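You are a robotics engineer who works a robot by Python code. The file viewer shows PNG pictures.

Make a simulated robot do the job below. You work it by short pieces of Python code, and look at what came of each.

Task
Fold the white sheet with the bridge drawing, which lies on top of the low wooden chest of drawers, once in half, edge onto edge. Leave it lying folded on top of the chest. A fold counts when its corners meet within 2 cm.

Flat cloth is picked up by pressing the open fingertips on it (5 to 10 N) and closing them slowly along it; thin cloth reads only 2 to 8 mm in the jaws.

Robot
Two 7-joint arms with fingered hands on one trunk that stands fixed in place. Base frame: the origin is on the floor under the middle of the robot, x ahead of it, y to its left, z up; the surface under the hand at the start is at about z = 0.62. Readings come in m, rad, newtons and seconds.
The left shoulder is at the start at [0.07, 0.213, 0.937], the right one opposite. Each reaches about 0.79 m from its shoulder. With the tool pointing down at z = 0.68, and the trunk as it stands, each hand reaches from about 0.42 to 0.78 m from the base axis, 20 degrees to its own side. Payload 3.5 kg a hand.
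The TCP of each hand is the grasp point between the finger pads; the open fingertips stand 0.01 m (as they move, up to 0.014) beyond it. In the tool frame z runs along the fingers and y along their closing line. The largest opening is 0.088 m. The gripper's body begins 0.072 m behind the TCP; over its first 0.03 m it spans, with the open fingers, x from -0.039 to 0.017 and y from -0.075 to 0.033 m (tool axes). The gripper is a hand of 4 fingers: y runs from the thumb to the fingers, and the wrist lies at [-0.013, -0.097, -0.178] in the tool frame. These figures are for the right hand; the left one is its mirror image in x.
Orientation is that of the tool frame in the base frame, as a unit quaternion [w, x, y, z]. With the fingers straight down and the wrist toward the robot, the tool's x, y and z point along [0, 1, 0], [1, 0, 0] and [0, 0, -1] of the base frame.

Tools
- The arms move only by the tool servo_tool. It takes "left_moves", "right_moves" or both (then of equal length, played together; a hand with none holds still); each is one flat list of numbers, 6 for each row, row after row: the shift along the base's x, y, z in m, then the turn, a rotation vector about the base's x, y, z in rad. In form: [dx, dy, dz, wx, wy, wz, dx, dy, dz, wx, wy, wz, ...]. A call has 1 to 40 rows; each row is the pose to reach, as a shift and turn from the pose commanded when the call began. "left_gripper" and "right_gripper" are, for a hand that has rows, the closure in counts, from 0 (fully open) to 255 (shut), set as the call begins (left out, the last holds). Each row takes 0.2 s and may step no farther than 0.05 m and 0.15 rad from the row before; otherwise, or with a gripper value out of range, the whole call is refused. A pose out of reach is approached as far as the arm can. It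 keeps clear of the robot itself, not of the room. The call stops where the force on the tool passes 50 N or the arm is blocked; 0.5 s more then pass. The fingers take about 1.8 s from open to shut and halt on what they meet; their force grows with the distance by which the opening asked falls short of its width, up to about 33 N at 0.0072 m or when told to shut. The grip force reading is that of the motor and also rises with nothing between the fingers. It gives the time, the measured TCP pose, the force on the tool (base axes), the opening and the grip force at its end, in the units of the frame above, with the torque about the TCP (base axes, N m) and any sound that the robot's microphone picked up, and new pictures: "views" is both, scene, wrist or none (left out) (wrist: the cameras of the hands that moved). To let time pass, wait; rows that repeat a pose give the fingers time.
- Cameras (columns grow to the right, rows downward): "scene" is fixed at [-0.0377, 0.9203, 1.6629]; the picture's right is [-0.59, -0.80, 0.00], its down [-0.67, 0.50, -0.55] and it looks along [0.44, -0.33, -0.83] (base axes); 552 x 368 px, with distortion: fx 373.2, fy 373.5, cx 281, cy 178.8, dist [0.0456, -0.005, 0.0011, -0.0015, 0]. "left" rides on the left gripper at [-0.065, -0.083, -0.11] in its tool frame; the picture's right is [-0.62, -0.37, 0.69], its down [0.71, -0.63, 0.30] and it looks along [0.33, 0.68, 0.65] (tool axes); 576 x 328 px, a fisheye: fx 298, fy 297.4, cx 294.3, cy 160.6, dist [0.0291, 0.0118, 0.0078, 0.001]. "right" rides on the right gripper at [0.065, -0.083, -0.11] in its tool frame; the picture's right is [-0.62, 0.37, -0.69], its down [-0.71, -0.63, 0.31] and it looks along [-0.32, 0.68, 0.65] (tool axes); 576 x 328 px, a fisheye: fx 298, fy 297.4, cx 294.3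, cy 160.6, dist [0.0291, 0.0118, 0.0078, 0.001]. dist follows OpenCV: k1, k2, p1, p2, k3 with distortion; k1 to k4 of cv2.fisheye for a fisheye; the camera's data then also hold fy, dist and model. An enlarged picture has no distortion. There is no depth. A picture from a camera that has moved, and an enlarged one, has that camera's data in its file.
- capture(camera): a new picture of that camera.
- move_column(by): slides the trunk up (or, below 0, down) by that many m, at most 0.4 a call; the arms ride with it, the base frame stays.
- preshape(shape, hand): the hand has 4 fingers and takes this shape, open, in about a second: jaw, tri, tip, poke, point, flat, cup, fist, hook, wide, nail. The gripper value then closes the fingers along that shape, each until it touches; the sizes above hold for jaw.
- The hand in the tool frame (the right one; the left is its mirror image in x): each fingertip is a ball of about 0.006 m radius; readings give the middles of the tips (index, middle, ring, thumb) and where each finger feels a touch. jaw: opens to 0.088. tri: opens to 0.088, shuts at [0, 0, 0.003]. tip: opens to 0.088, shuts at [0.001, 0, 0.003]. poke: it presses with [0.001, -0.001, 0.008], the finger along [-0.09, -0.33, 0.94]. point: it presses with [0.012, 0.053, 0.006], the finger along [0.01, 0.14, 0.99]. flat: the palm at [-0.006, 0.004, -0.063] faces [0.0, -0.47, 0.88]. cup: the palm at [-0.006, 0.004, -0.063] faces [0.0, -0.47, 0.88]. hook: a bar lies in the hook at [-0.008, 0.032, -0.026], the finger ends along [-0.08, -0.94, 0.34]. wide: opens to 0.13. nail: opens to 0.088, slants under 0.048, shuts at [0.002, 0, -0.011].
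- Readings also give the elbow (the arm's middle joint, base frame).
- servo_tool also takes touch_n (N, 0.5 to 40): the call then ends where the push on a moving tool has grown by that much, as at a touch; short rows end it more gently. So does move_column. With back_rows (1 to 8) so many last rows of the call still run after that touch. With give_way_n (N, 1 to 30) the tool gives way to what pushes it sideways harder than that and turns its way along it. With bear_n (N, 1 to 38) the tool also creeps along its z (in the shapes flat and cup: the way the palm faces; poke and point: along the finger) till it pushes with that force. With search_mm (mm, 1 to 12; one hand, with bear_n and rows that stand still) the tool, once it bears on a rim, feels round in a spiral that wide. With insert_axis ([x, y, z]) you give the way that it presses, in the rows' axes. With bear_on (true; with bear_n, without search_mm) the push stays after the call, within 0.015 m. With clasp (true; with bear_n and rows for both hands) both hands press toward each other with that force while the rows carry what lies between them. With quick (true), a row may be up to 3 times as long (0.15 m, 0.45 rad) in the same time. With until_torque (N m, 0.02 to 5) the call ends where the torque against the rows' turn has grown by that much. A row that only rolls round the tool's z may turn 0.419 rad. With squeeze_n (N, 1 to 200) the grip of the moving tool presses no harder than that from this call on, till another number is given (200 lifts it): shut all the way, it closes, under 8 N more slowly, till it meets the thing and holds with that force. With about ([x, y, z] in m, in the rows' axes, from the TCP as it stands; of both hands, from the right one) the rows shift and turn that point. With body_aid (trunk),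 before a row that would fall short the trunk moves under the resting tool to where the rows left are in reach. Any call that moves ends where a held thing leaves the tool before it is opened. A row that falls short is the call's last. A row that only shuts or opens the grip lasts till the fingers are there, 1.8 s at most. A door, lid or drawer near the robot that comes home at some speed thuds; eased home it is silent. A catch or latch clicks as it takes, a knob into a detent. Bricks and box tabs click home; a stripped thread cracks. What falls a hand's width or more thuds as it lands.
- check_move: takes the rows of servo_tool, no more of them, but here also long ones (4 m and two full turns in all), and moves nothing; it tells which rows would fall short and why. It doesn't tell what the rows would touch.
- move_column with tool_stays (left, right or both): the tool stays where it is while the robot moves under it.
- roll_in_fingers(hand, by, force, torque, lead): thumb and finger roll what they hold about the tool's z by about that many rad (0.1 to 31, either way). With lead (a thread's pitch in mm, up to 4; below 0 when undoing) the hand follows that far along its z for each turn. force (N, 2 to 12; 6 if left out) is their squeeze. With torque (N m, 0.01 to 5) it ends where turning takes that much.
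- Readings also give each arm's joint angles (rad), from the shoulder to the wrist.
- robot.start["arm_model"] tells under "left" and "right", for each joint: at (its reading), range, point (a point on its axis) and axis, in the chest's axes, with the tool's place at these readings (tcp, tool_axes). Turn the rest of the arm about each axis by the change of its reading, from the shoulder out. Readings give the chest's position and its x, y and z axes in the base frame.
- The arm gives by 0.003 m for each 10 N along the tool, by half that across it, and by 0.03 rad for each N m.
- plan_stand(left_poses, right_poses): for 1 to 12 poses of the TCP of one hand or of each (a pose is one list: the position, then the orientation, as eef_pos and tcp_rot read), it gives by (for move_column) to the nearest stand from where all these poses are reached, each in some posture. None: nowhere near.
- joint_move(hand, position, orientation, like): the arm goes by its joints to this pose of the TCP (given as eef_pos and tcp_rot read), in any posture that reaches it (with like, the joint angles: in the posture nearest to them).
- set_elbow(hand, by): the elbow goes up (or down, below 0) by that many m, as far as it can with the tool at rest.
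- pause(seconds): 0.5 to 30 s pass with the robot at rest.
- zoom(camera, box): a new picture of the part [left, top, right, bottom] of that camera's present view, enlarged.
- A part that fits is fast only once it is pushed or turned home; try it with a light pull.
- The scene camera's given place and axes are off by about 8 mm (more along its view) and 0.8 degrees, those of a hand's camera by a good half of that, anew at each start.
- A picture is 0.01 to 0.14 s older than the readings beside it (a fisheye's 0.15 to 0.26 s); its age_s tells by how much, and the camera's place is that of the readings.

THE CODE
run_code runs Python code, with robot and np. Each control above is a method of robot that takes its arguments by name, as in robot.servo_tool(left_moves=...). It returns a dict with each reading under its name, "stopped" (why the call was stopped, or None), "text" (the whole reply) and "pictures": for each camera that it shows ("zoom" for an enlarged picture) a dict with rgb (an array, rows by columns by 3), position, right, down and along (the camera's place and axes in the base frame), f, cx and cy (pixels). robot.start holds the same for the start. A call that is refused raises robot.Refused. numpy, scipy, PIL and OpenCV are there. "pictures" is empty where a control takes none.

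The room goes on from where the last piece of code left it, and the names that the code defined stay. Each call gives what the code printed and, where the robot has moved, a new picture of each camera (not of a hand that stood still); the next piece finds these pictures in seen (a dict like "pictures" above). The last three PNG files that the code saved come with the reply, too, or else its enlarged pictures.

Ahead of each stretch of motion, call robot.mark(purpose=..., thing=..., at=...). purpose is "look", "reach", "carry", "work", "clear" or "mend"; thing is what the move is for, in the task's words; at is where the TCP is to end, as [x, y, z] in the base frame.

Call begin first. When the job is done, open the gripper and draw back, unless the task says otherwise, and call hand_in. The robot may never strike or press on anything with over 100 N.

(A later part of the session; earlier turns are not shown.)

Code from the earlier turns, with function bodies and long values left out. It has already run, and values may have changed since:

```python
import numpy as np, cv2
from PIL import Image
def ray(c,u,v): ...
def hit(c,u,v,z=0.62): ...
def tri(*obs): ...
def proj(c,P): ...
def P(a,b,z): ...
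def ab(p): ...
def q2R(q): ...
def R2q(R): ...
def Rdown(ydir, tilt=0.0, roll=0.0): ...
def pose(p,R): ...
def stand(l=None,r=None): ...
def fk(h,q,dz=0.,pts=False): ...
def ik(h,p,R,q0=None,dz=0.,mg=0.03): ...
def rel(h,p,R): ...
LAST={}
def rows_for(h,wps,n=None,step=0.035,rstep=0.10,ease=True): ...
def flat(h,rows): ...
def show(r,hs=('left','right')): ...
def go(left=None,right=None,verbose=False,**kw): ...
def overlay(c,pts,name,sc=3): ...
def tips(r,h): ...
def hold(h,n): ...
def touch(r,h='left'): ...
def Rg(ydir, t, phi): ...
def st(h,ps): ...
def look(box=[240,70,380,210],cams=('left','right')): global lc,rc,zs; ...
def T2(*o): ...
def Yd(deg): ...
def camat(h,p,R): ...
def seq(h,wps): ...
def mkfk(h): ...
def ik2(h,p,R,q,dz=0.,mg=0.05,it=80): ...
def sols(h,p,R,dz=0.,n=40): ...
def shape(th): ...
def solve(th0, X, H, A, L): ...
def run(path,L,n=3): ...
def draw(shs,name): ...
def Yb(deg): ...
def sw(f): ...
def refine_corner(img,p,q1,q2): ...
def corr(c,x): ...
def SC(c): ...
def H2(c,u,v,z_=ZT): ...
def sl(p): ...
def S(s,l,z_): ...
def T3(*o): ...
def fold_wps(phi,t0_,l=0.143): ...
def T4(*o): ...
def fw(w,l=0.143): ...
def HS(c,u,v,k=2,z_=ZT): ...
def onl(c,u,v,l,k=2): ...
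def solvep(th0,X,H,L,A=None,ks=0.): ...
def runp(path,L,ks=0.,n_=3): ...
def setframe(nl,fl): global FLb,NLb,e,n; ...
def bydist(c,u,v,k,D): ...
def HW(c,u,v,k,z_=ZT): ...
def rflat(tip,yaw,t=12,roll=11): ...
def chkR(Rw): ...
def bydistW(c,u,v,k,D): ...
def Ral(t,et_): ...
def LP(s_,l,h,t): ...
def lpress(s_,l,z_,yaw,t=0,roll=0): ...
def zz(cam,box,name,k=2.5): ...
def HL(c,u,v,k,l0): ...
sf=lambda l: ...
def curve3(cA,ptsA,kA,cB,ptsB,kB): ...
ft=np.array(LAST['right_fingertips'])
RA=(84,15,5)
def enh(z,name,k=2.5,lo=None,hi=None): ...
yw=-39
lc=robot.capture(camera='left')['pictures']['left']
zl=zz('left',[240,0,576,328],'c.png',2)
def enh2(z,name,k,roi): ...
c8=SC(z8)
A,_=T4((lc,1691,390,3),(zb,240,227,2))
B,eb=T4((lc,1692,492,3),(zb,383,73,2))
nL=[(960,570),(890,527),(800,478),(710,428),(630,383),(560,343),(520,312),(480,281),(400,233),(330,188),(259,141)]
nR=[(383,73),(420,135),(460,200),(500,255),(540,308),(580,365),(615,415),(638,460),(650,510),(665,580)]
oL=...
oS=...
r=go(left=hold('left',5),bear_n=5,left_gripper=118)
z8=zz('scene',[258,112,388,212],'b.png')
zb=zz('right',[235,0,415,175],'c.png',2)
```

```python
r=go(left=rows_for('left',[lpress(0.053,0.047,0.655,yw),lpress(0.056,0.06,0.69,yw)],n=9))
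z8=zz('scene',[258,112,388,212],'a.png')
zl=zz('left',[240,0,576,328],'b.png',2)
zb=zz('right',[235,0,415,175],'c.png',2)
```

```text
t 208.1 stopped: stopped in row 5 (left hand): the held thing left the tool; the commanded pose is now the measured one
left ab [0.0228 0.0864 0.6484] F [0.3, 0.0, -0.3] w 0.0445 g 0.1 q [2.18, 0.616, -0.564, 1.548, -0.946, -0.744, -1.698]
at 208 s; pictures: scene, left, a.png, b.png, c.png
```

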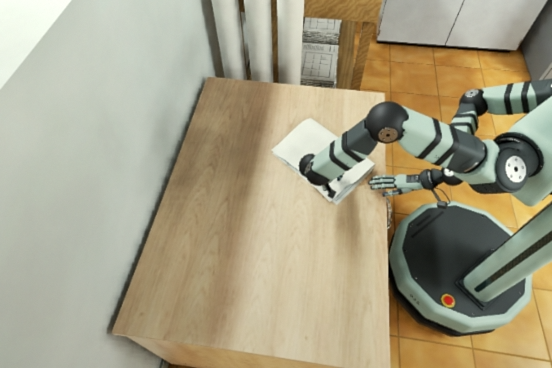

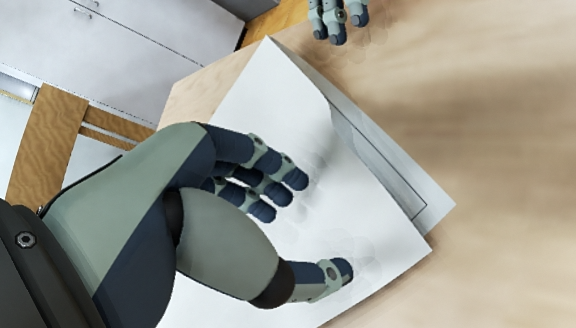

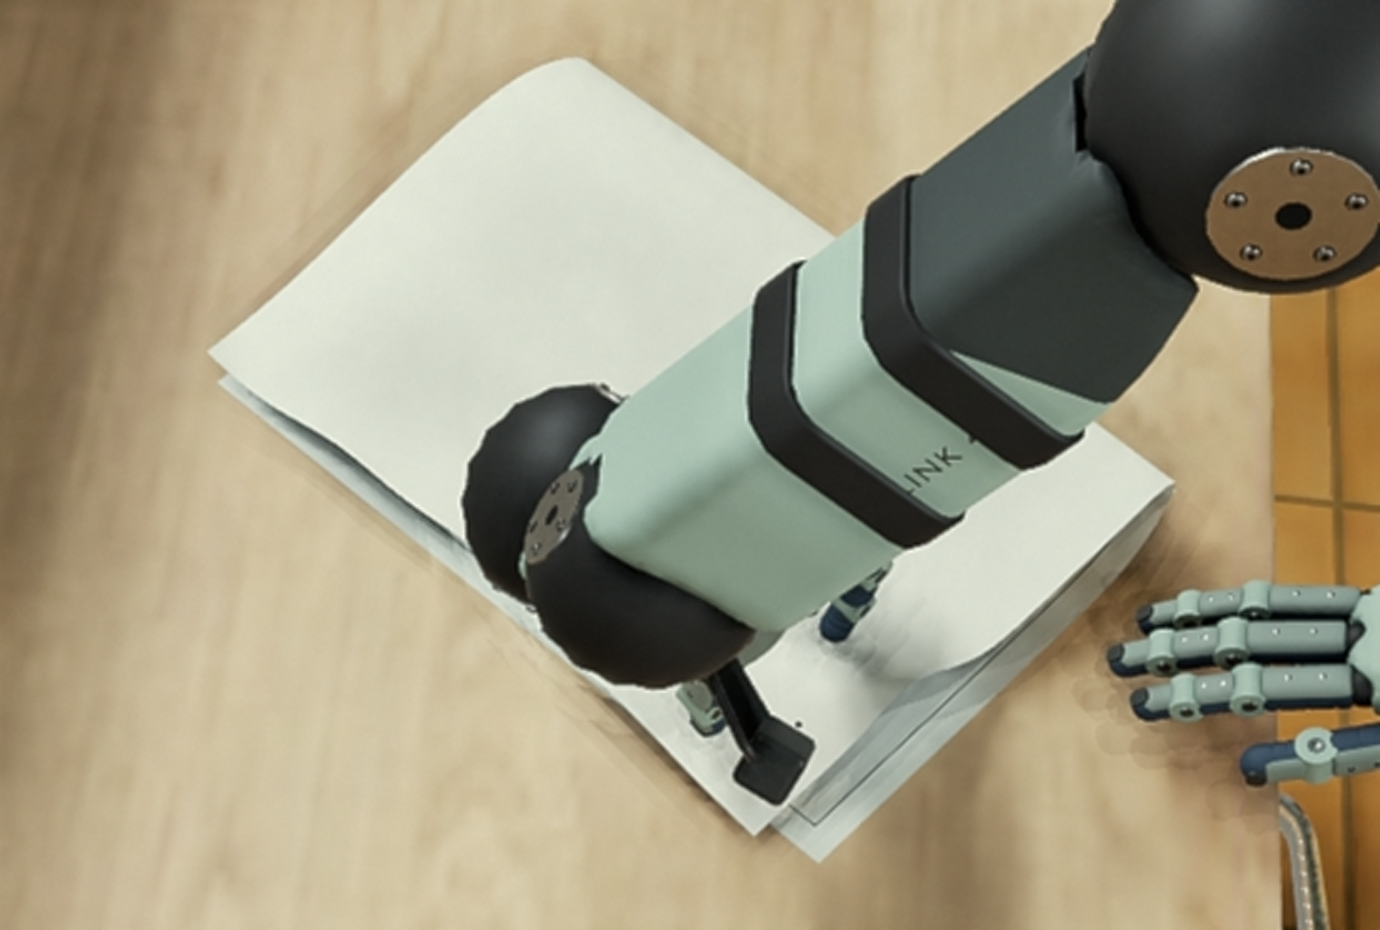

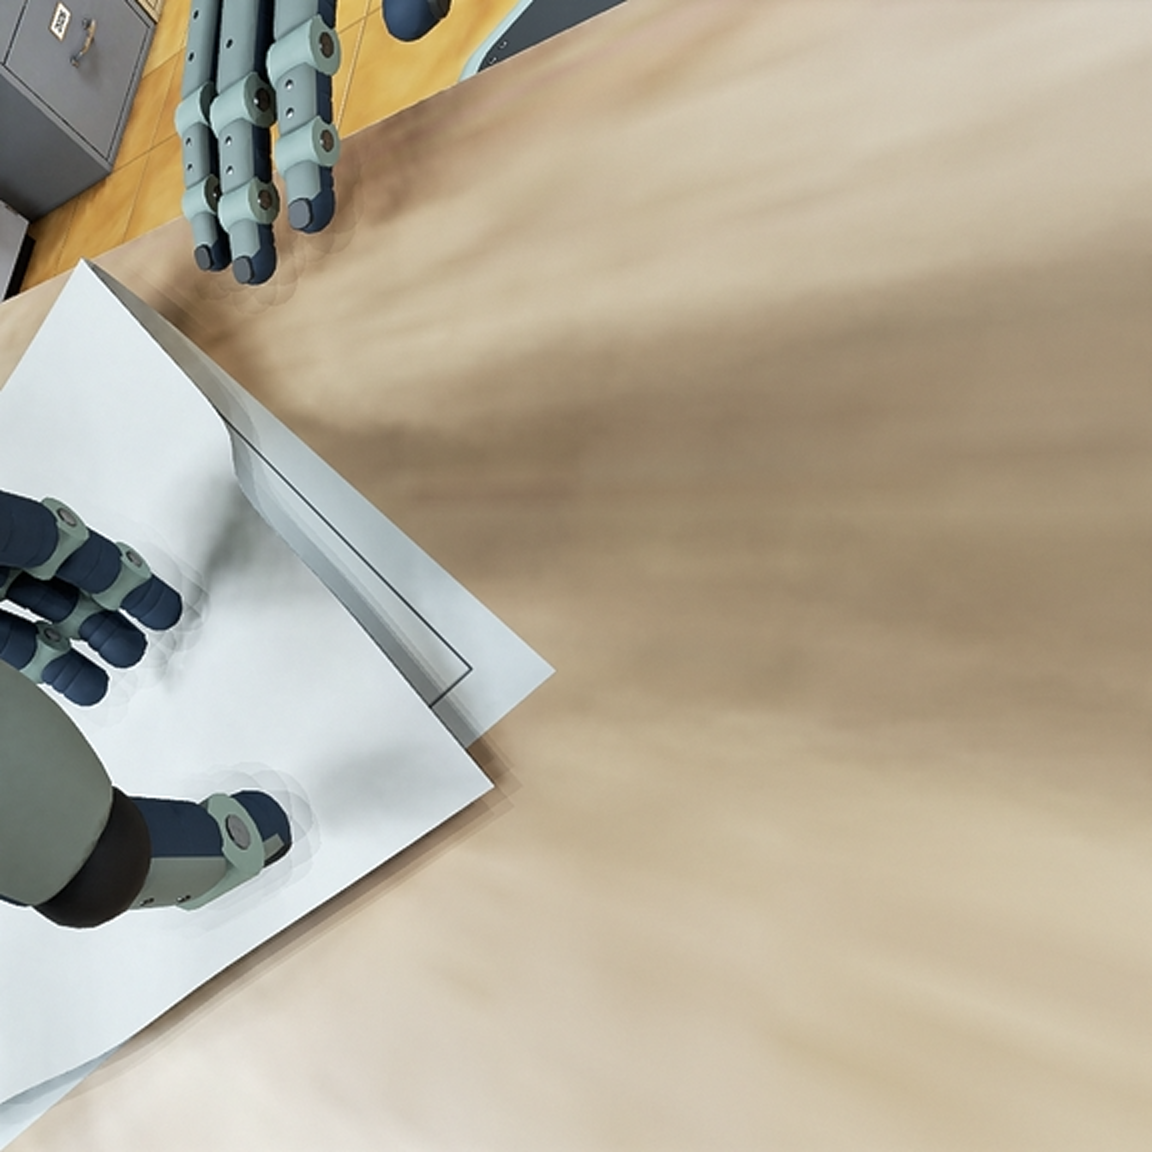

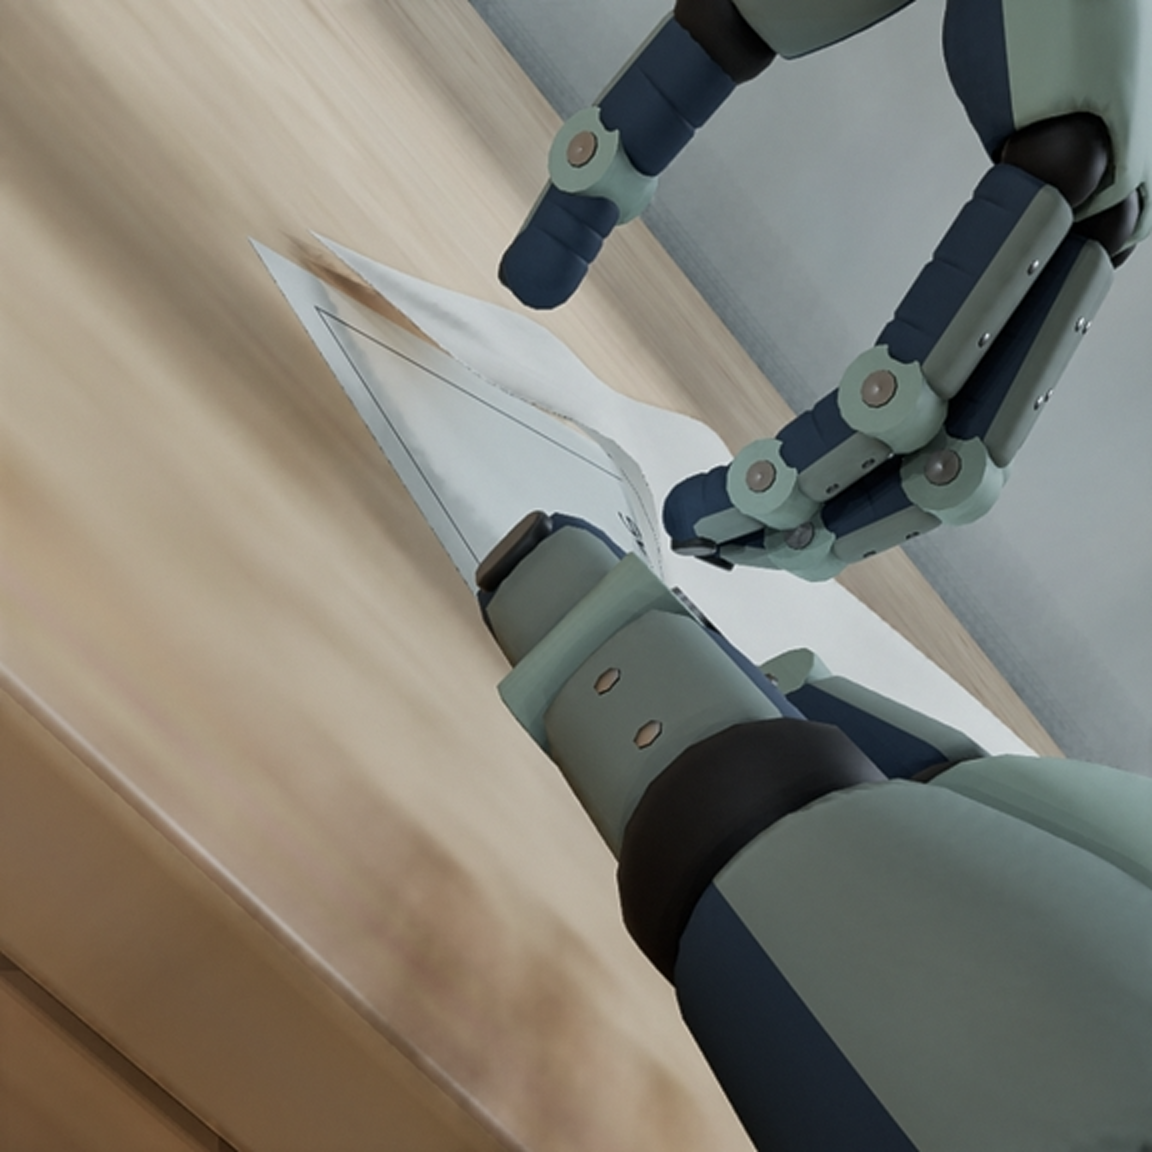

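```python
c8=SC(z8)
A,_=T4((zl,556,671,2),(zb,248,236,2));B,eb=T4((zl,494,786,2),(zb,311,231,2));print(A,B,eb,B-A,np.linalg.norm(B-A))
print('scene',HS(c8,820,863,2.5,0.62),HS(c8,755,836,2.5,0.622))
print('far',HS(c8,218,383,2.5,0.62),HS(c8,207,351,2.5,0.623))
nL=[(494,786),(468,748),(430,705),(380,645),(330,588),(290,545),(255,505),(235,470),(228,435),(205,398),(150,335),(82,259)]
nR=[(311,231),(380,297),(450,357),(520,397),(580,425),(620,448),(645,485),(660,530),(668,580)]
print('near edge');E2=curve3(zb,nR,2,zl,nL,2)
print('crease near end',T4((c8,1174,484,2.5),(zl,82,259,2)))
print([sl(t) for t in tips(LAST,'left')])
```

```text
[ 0.0099 -0.0064  0.6192] [0.0029 0.0164 0.6217] [0.0018, 0.0018] [-0.007   0.0229  0.0025] 0.02404189725572372
scene [ 0.0112 -0.0129  0.62  ] [0.004  0.0099 0.622 ]
far [0.0301 0.2822 0.62  ] [0.0371 0.2939 0.623 ]
near edge
(311, 231) [0.0065 0.0139 0.6233] [0.0, 0.0]
(380, 297) [0.0253 0.0113 0.6273] [0.0001, 0.0001]
(450, 357) [0.0427 0.0089 0.6317] [0.0001, 0.0001]
(520, 397) [0.0568 0.0067 0.6378] [0.0, 0.0]
(580, 425) [0.0675 0.0049 0.6432] [0.0001, 0.0001]
(620, 448) [0.0755 0.0024 0.6466] [0.0, 0.0]
(645, 485) [ 0.0835 -0.0008  0.6471] [0.0, 0.0]
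(660, 530) [ 0.0913 -0.004   0.6459] [0.0, 0.0]
(668, 580) [ 0.0979 -0.0044  0.6428] [0.0, 0.0]
crease near end (array([ 0.2057, -0.0206,  0.6499]), [0.0024, 0.0024])
[array([0.0811, 0.0395, 0.6455]), array([0.0819, 0.0527, 0.6456]), array([0.0834, 0.0669, 0.6491]), array([0.0219, 0.0497, 0.646 ])]
at 208 s; pictures: none, as the robot has not moved
```

```python
from scipy.optimize import minimize
def chain(Lg,rest,off=None,N=16,x0=None,t=0.003):
    h=0.42/N;k=Lg**3/h
    def shape(th):
        a=np.cumsum(th)  # link angles
        x=np.r_[0,np.cumsum(h*np.cos(a))];z=np.r_[0,np.cumsum(h*np.sin(a))];return x,z
    def En(th):
        x,z=shape(th);m=np.ones(N+1)*h;m[0]=m[-1]=h/2
        zmin=np.where(np.arange(N+1)>N//2+1,t,0)
        E=0.5*k*np.sum((th[1:]-rest)**2)+np.sum(m*z)+50*np.sum(np.minimum(z-zmin,0)**2)
        if off is not None: E+=50*(x[-1]-off)**2
        return E*1e3
    if x0 is None:
        x0=np.zeros(N);x0[N//2-1:N//2+2]=[0.5,2.1,0.75];x0[N//2+3]=-0.2
    r=minimize(En,x0,method='BFGS');x,z=shape(r.x);return r.fun,r.x,x,z
for Lg in (0.04,0.05,0.06):
  for cr in (0,50,80,110):
    rest=np.zeros(15);rest[7]=np.radians(cr)
    f,th,x,z=chain(Lg,rest)
    out=[];x0=None
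    for off in np.arange(-0.03,0.0301,0.01):
        f2,th2,x2,z2=chain(Lg,rest,off,x0=th);out.append(round(f2-f,3))
    print(Lg,cr,'off',round(x[-1],4),'h',round(z.max(),3),'ang',np.round(np.degrees(th[6:12])),out)
```

```text
0.04 0 off -0.0037 h 0.034 ang [ 3. 57. 94. 46. 10. -9.] [np.float64(0.101), np.float64(0.048), np.float64(0.005), np.float64(0.001), np.float64(0.016), np.float64(0.025), np.float64(-0.011)]
0.04 50 off 0.0035 h 0.02 ang [ -0.  21. 132.  39.   7.  -9.] [np.float64(1.29), np.float64(0.786), np.float64(0.325), np.float64(0.027), np.float64(0.075), np.float64(0.377), np.float64(0.817)]
0.04 80 off 0.0021 h 0.013 ang [ -1.  11. 150.  29.   2.  -8.] [np.float64(2.265), np.float64(1.465), np.float64(0.653), np.float64(0.031), np.float64(0.274), np.float64(0.974), np.float64(1.739)]
0.04 110 off 0.001 h 0.007 ang [ -1.   4. 163.  19.  -0.  -4.] [np.float64(3.409), np.float64(2.344), np.float64(1.128), np.float64(0.023), np.float64(0.748), np.float64(1.833), np.float64(2.879)]
0.05 0 off 0.0116 h 0.041 ang [ 4. 45. 77. 56. 25.  5.] [np.float64(0.099), np.float64(0.123), np.float64(0.114), np.float64(0.043), np.float64(0.001), np.float64(0.014), np.float64(0.042)]
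0.05 50 off 0.0034 h 0.027 ang [  2.  31. 116.  38.  14.  -1.] [np.float64(1.485), np.float64(0.963), np.float64(0.411), np.float64(0.026), np.float64(0.081), np.float64(0.406), np.float64(0.838)]
0.05 80 off 0.0019 h 0.019 ang [  1.  21. 136.  29.   9.  -4.] [np.float64(2.723), np.float64(1.789), np.float64(0.74), np.float64(0.02), np.float64(0.273), np.float64(0.995), np.float64(1.899)]
0.05 110 off 0.0009 h 0.011 ang [ -0.  12. 154.  20.   4.  -4.] [np.float64(4.297), np.float64(2.946), np.float64(1.322), np.float64(0.014), np.float64(0.745), np.float64(2.086), np.float64(3.441)]
0.06 0 off 0.4199 h 0.003 ang [-0.  0.  2.  2. -3. -1.] [np.float64(18.283), np.float64(18.265), np.float64(18.276), np.float64(18.288), np.float64(18.262), np.float64(18.178), np.float64(18.107)]
0.06 50 off 0.0058 h 0.033 ang [  4.  32. 106.  37.  19.   5.] [np.float64(1.661), np.float64(1.006), np.float64(0.47), np.float64(0.083), np.float64(0.037), np.float64(0.35), np.float64(0.848)]
0.06 80 off 0.0025 h 0.023 ang [  3.  24. 127.  29.  12.   1.] [np.float64(3.218), np.float64(1.983), np.float64(0.85), np.float64(0.038), np.float64(0.254), np.float64(1.047), np.float64(2.028)]
0.06 110 off 0.001 h 0.014 ang [  1.  15. 147.  20.   7.  -1.] [np.float64(5.315), np.float64(3.436), np.float64(1.506), np.float64(0.014), np.float64(0.771), np.float64(2.304), np.float64(3.946)]
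at 208 s; pictures: none, as the robot has not moved
```

```python
Lw=[lpress(0.056,0.046,0.672,yw),lpress(0.11,0.038,0.684,yw+1),lpress(0.173,0.03,0.672,yw+2)]
Rw=[rflat(S(0.11,-0.04,0.637),*RA),rflat(S(0.092,-0.033,0.634),*RA),rflat(S(0.085,-0.024,0.6315),*RA)]
R2=[rflat(S(0.078,-0.004,0.6305),*RA),rflat(S(0.078,-0.003,0.621),*RA)]
chk=robot.check_move(left_moves=seq('left',Lw+[lpress(0.185,0.029,0.65,yw+2),lpress(0.19,0.029,0.628,yw+2)]),right_moves=seq('right',Rw+R2))['text'];print(chk[:500])
if chk.startswith('every'):
    robot.mark(purpose='mend',thing='near end of the fold: hold the lower half and reach over the loop',at=[float(x) for x in S(0.173,0.03,0.672)])
    r=go(left=rows_for('left',Lw,n=9),right=rows_for('right',Rw,n=9),left_gripper=150)
    print([sl(t) for t in tips(r,'left')],[sl(t) for t in tips(r,'right')])
    z8=zz('scene',[258,112,388,212],'a.png')
    zl=zz('left',[240,0,576,328],'b.png',2)
    zb=zz('right',[235,0,415,175],'c.png',2)
```

```text
right hand would fall short: row 2, 3, 4, 5 (row 2: the arm would meet the robot's body; short by 0.015 m and 0.0 rad; no clear posture reaches the last pose from here; it does with the tool turned by [0.192, 0.157, 0.07] rad about the base axes; with body_aid the robot looks for a place from which the rows are in reach)
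left fingertips at the last pose, as now bent (base frame): [[0.413, 0.225, 0.625], [0.426, 0.228, 0.625], [0.44, 0.23, 0.628], [0.409, 0.284, 0.626]]
right fingertips at the la
at 208 s; pictures: scene
```

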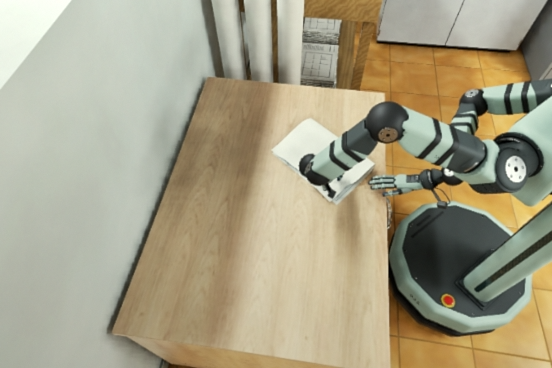

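```python
for ya,t,ro in ((92,15,5),(97,14,4),(102,14,4),(108,13,3)):
    RB=(ya,t,ro)
    Rw=[rflat(S(0.118,-0.04,0.637),(84+ya)/2,t,ro),rflat(S(0.10,-0.032,0.634),*RB),rflat(S(0.092,-0.023,0.6315),*RB),rflat(S(0.08,-0.004,0.6305),*RB),rflat(S(0.08,-0.003,0.621),*RB)]
    p,R=rflat(S(0.08,-0.003,0.625),*RB)
    print(RB,[np.round(sl(p+R.apply(x)),3).tolist() for x in ft],chkR(Rw)[:200])
```

```text
(92, 15, 5) [[0.069, -0.021, 0.63], [0.081, -0.004, 0.627], [0.099, 0.001, 0.626], [0.073, -0.065, 0.642]] every row is in reach
(97, 14, 4) [[0.071, -0.022, 0.629], [0.081, -0.004, 0.627], [0.098, 0.003, 0.626], [0.078, -0.065, 0.642]] every row is in reach
(102, 14, 4) [[0.073, -0.023, 0.629], [0.081, -0.004, 0.627], [0.098, 0.004, 0.626], [0.084, -0.065, 0.642]] every row is in reach
(108, 13, 3) [[0.075, -0.024, 0.629], [0.081, -0.004, 0.627], [0.097, 0.006, 0.627], [0.09, -0.064, 0.642]] every row is in reach
at 208 s; pictures: scene
```

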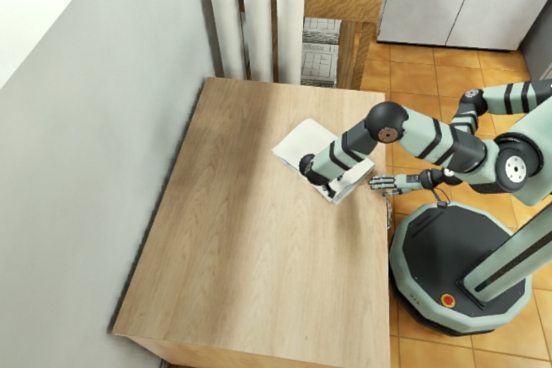

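```python
RB=(92,15,5)
Rw=[rflat(S(0.118,-0.04,0.637),88,15,5),rflat(S(0.10,-0.034,0.634),*RB),rflat(S(0.09,-0.026,0.632),*RB)]
chk=robot.check_move(left_moves=seq('left',Lw),right_moves=seq('right',Rw))['text'];print(chk[:100])
if chk.startswith('every'):
    robot.mark(purpose='mend',thing='near end of the fold: hold the lower half and reach over the loop',at=[float(x) for x in S(0.173,0.03,0.672)])
    r=go(left=rows_for('left',Lw,n=9),right=rows_for('right',Rw,n=9),left_gripper=150)
    print([sl(t) for t in tips(r,'left')],[sl(t) for t in tips(r,'right')])
    z8=zz('scene',[258,112,388,212],'a.png')
    zl=zz('left',[240,0,576,328],'b.png',2)
    zb=zz('right',[235,0,415,175],'c.png',2)
```

```text
every row is in reach
left fingertips at the last pose, as now bent (base frame): [[0.41, 0.242, 0.6
t 210.4 stopped: None
left ab [0.1114 0.0041 0.6722] F [-0.4, 0.1, -0.4] w 0.0359 g 0.1 q [2.293, 0.323, -0.482, 1.913, -0.867, -0.466, -1.628]
right ab [ 0.0039 -0.0797  0.5961] F [0.3, -0.1, 0.4] w 0.0804 g 0.2 q [1.077, -0.311, 1.311, 1.621, 0.466, 1.117, -1.199]
[array([0.1953, 0.0217, 0.6681]), array([0.1954, 0.035 , 0.6691]), array([0.1975, 0.0491, 0.6718]), array([0.1463, 0.0289, 0.6697])] [array([ 0.0805, -0.047 ,  0.6379]), array([ 0.0909, -0.0287,  0.6348]), array([ 0.1096, -0.024 ,  0.6359]), array([ 0.0845, -0.0906,  0.65  ])]
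at 210 s; pictures: scene, right, left, a.png, b.png, c.png
```

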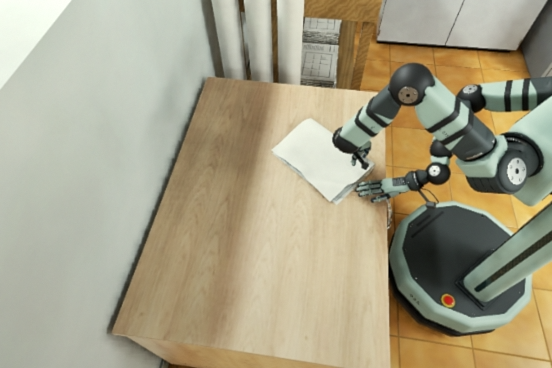

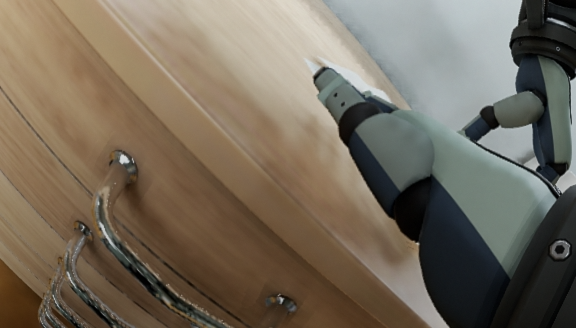

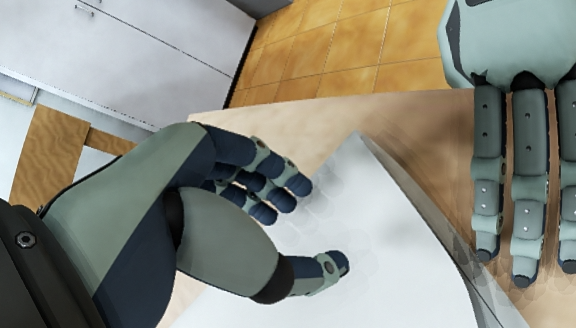

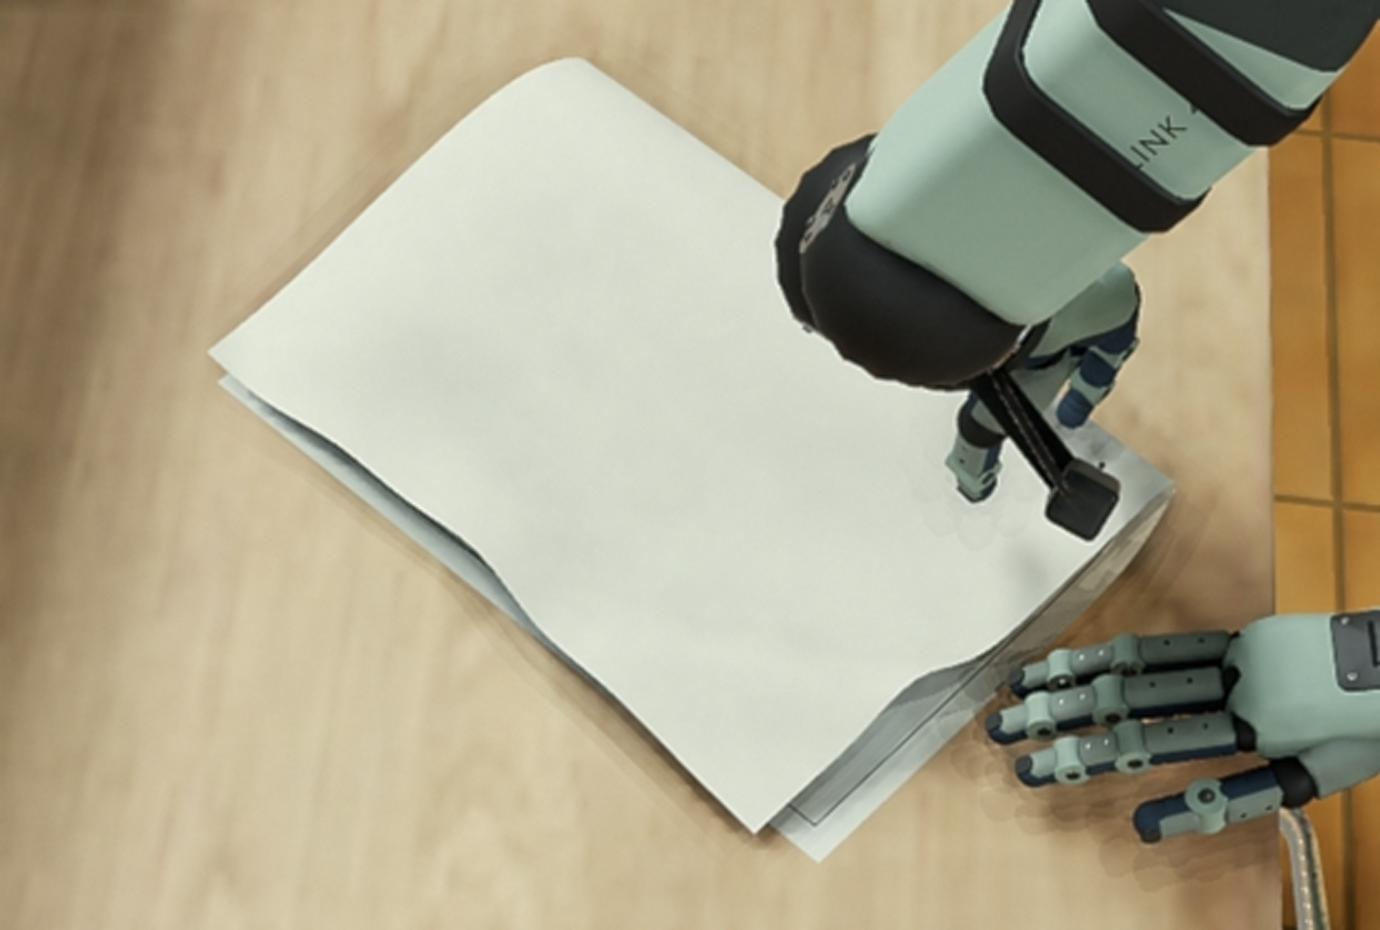

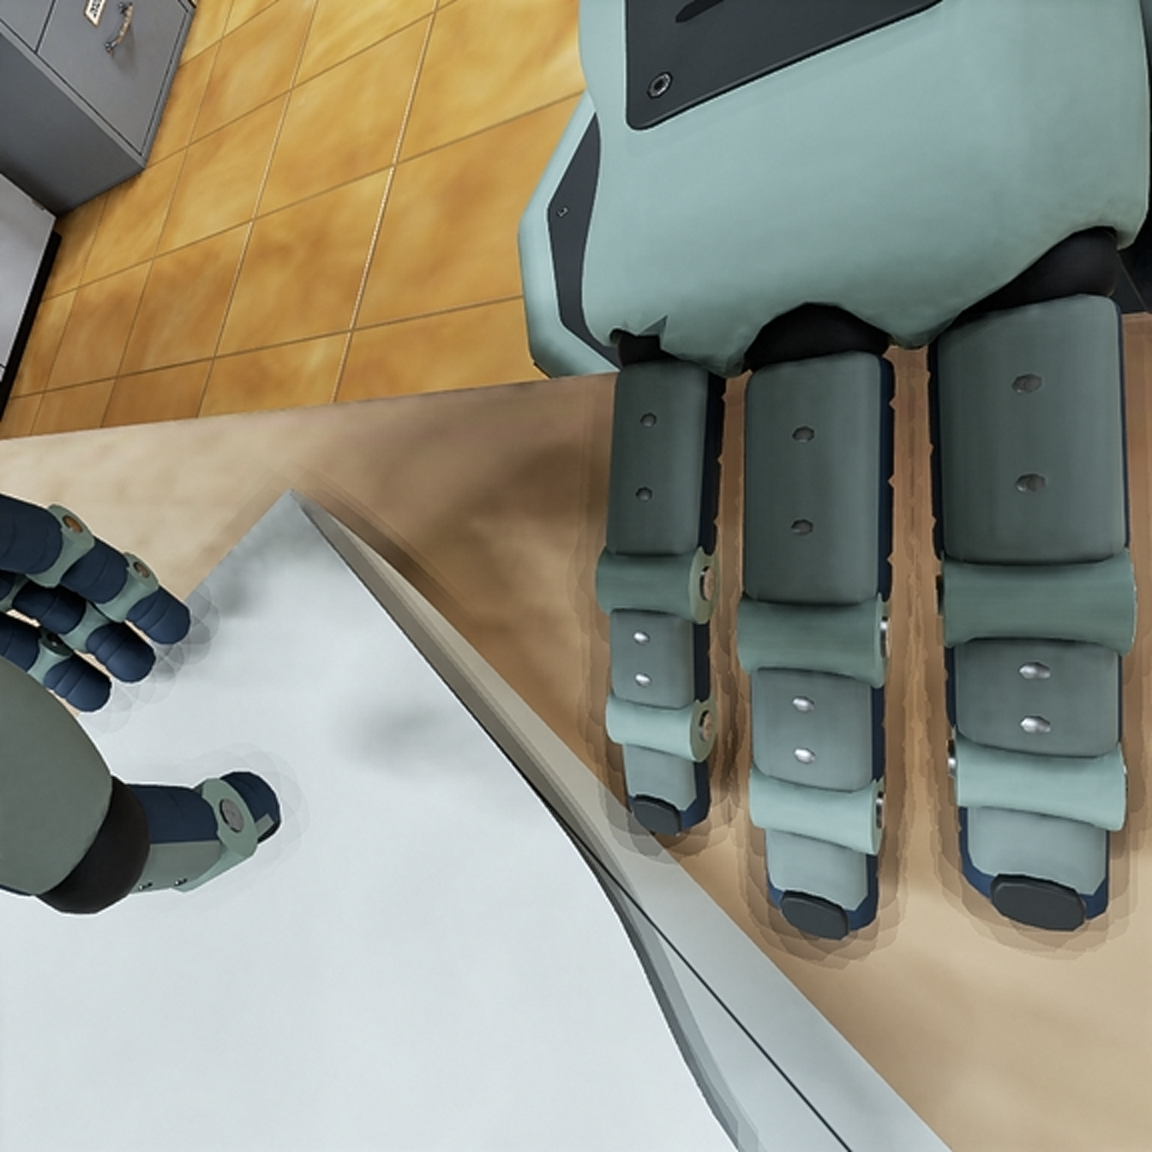

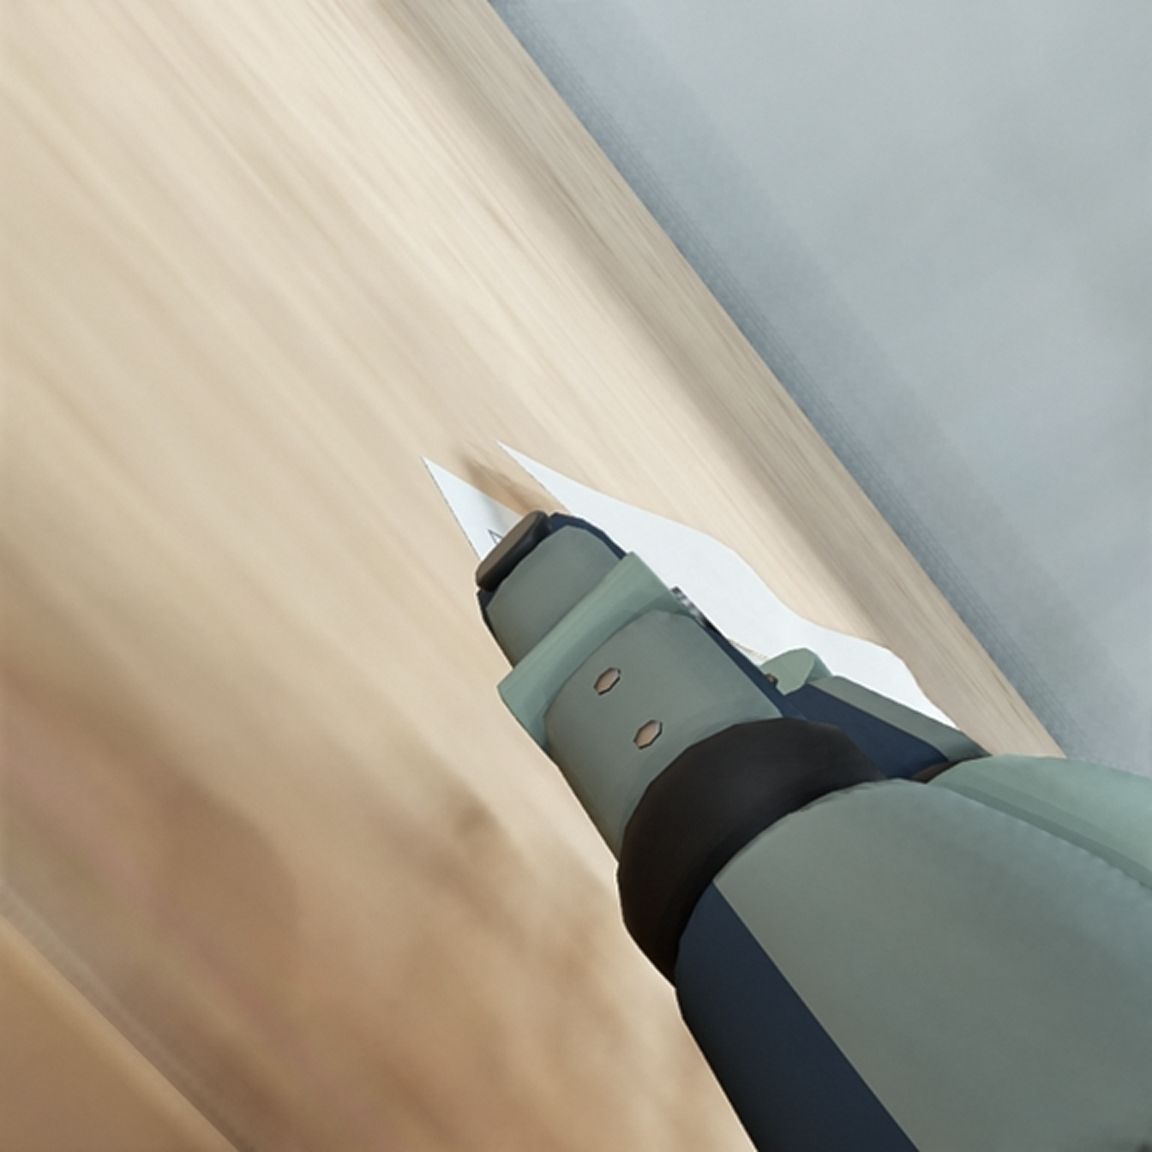

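```python
c8=SC(z8)
print('crease',T4((c8,1175,485,2.5),(zl,292,490,2)),HS(zl,292,490,2,0.654),HS(zl,200,585,2,0.654))
print('lower edge',HS(zl,950,1150,2,0.62),HS(zl,640,830,2,0.62))
robot.mark(purpose='mend',thing='hold the lower half of the sheet',at=[float(x) for x in rflat(S(0.078,-0.003,0.624),*RB)[0]])
r=go(right=rows_for('right',[rflat(S(0.079,-0.004,0.630),*RB)],n=3,ease=False))
r=go(right=rows_for('right',[rflat(S(0.078,-0.003,0.619),*RB)],n=3,ease=False),touch_n=3.5)
print([sl(t) for t in tips(r,'right')])
robot.mark(purpose='mend',thing='roll the near end of the fold back square',at=[float(x) for x in S(0.19,0.029,0.631)])
r=go(left=rows_for('left',[lpress(0.173,0.03,0.659,-37),lpress(0.183,0.03,0.650,-37),lpress(0.190,0.029,0.641,-37)],n=7))
print([sl(t) for t in tips(r,'left')])
z8=zz('scene',[258,112,388,212],'a.png')
zl=zz('left',[240,0,576,328],'b.png',2)
```

```text
crease (array([ 0.2294, -0.0147,  0.6187]), [0.0016, 0.0016]) [ 0.1997 -0.0175  0.654 ] [0.2031 0.0173 0.654 ]
lower edge [ 0.0583 -0.0091  0.62  ] [ 0.1077 -0.0116  0.62  ]
t 211.3 stopped: None
right ab [ 0.0075 -0.0526  0.594 ] F [1.1, -0.2, -0.3] w 0.0804 g 0.0 q [1.1, -0.346, 1.319, 1.517, 0.45, 1.033, -1.216]
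t 212.4 stopped: None
right ab [ 0.0065 -0.0525  0.5844] F [0.1, 0.3, 2.9] w 0.0804 g 0.1 q [1.107, -0.358, 1.269, 1.489, 0.398, 1.018, -1.216]
[array([ 0.0678, -0.0233,  0.6268]), array([ 0.078 , -0.0043,  0.625 ]), array([0.0977, 0.0001, 0.6251]), array([ 0.0716, -0.067 ,  0.6385])]
t 214.3 stopped: None
left ab [ 0.1266 -0.0057  0.6418] F [0.4, -0.1, 0.2] w 0.0359 g 0.1 q [2.196, 0.316, -0.415, 1.89, -0.848, -0.386, -1.637]
[array([0.2135, 0.022 , 0.6378]), array([0.2136, 0.0352, 0.6388]), array([0.2157, 0.0493, 0.6415]), array([0.1645, 0.0292, 0.6393])]
at 215 s; pictures: scene, right, left, a.png, b.png
```

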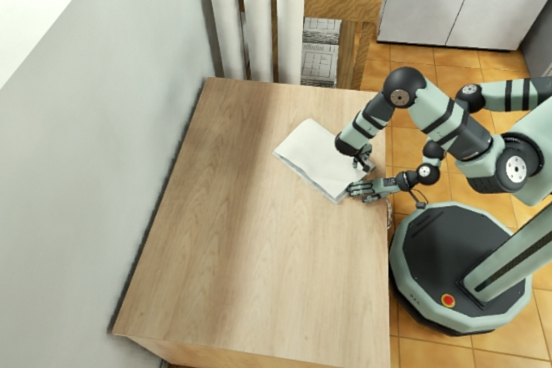

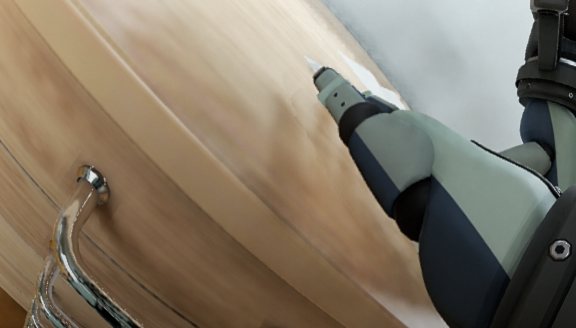

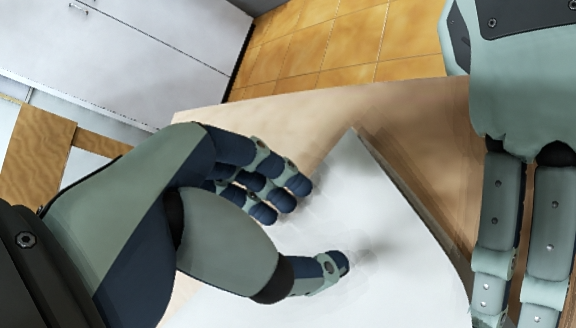

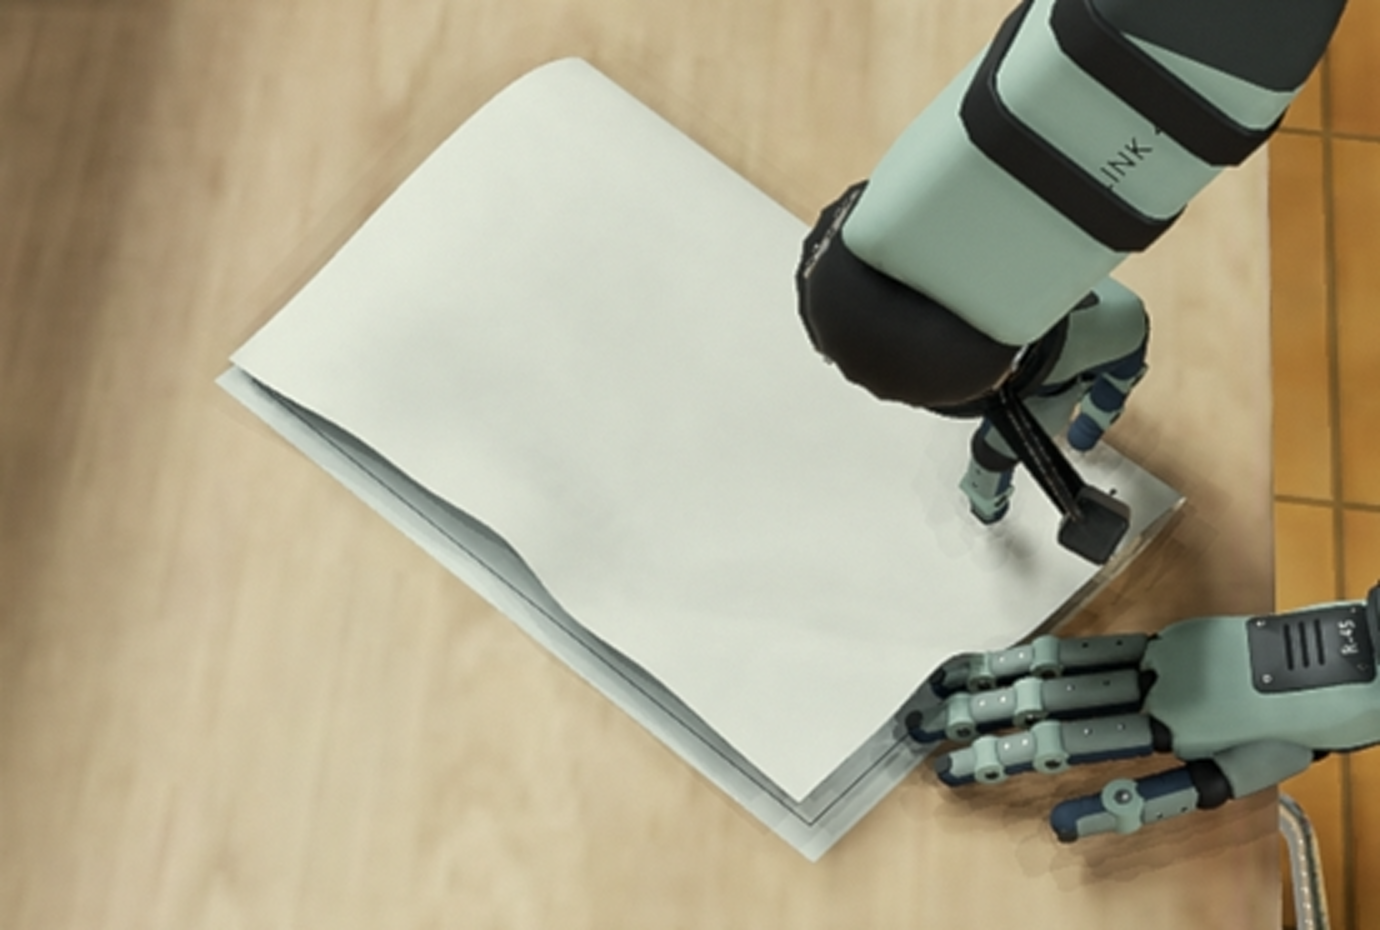

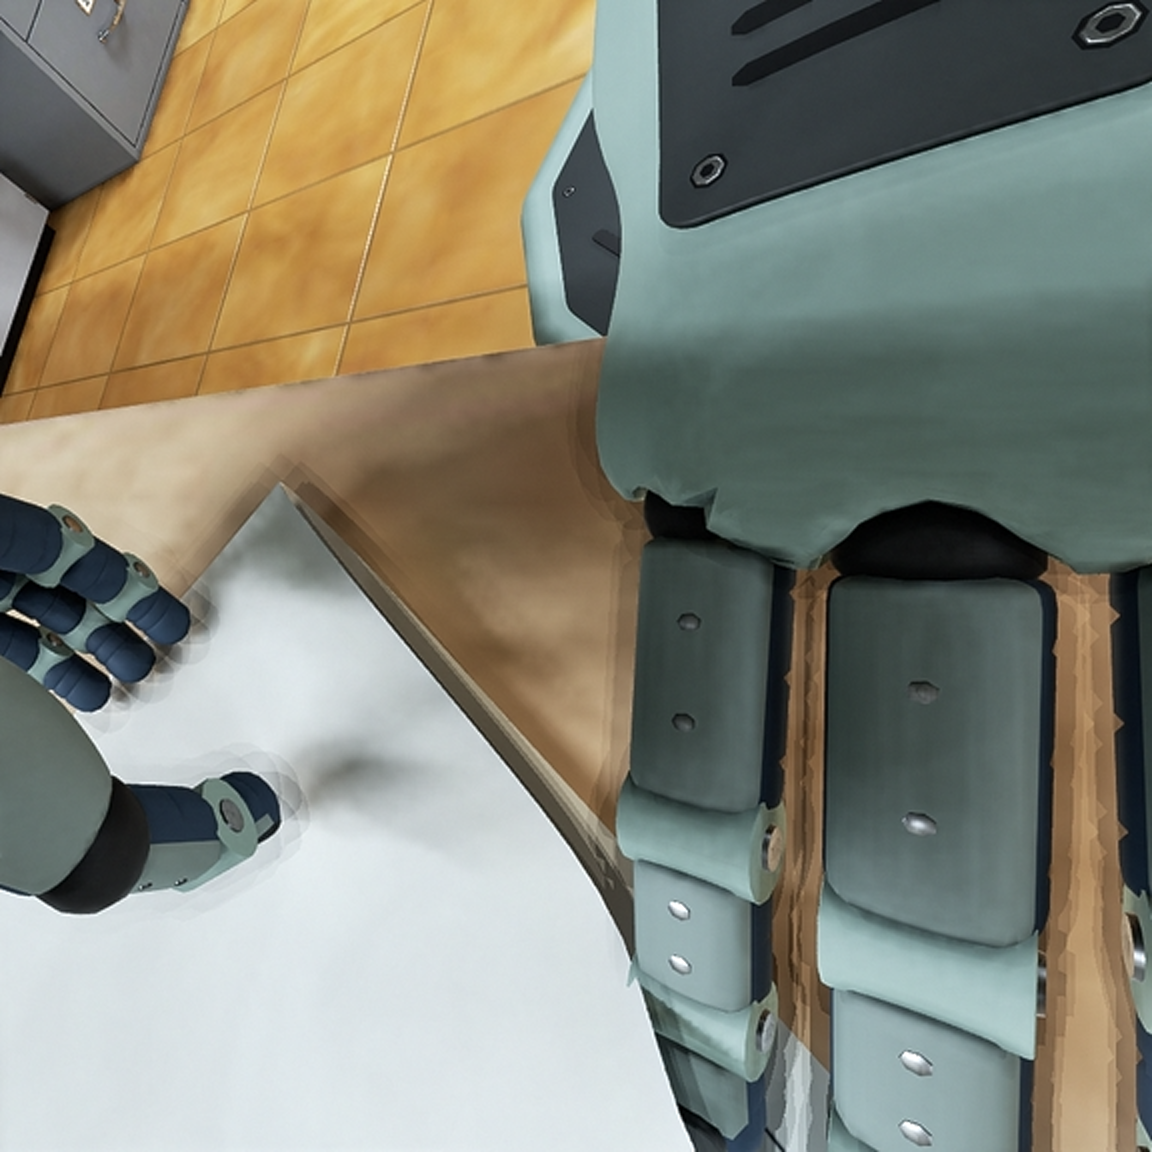

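```python
c8=SC(z8)
zb=zz('right',[275,20,395,140],'c.png',2)
print('near lower',HS(c8,816,862,2.5,0.62),'flap',[HS(c8,802,802,2.5,z_) for z_ in (0.622,0.63,0.64)])
print('far lower',HS(c8,215,381,2.5,0.62),'flap',HS(c8,229,359,2.5,0.623))
print('crease',[HS(zl,281,483,2,z_) for z_ in (0.625,0.63,0.635)])
```

```text
near lower [ 0.0106 -0.0116  0.62  ] flap [array([0.0256, 0.0058, 0.622 ]), array([0.0212, 0.0036, 0.63  ]), array([0.0156, 0.001 , 0.64  ])]
far lower [0.0301 0.2837 0.62  ] flap [0.0397 0.2851 0.623 ]
crease [array([ 0.2186, -0.0177,  0.625 ]), array([ 0.214 , -0.0183,  0.63  ]), array([ 0.2094, -0.0189,  0.635 ])]
at 215 s; pictures: c.png
```

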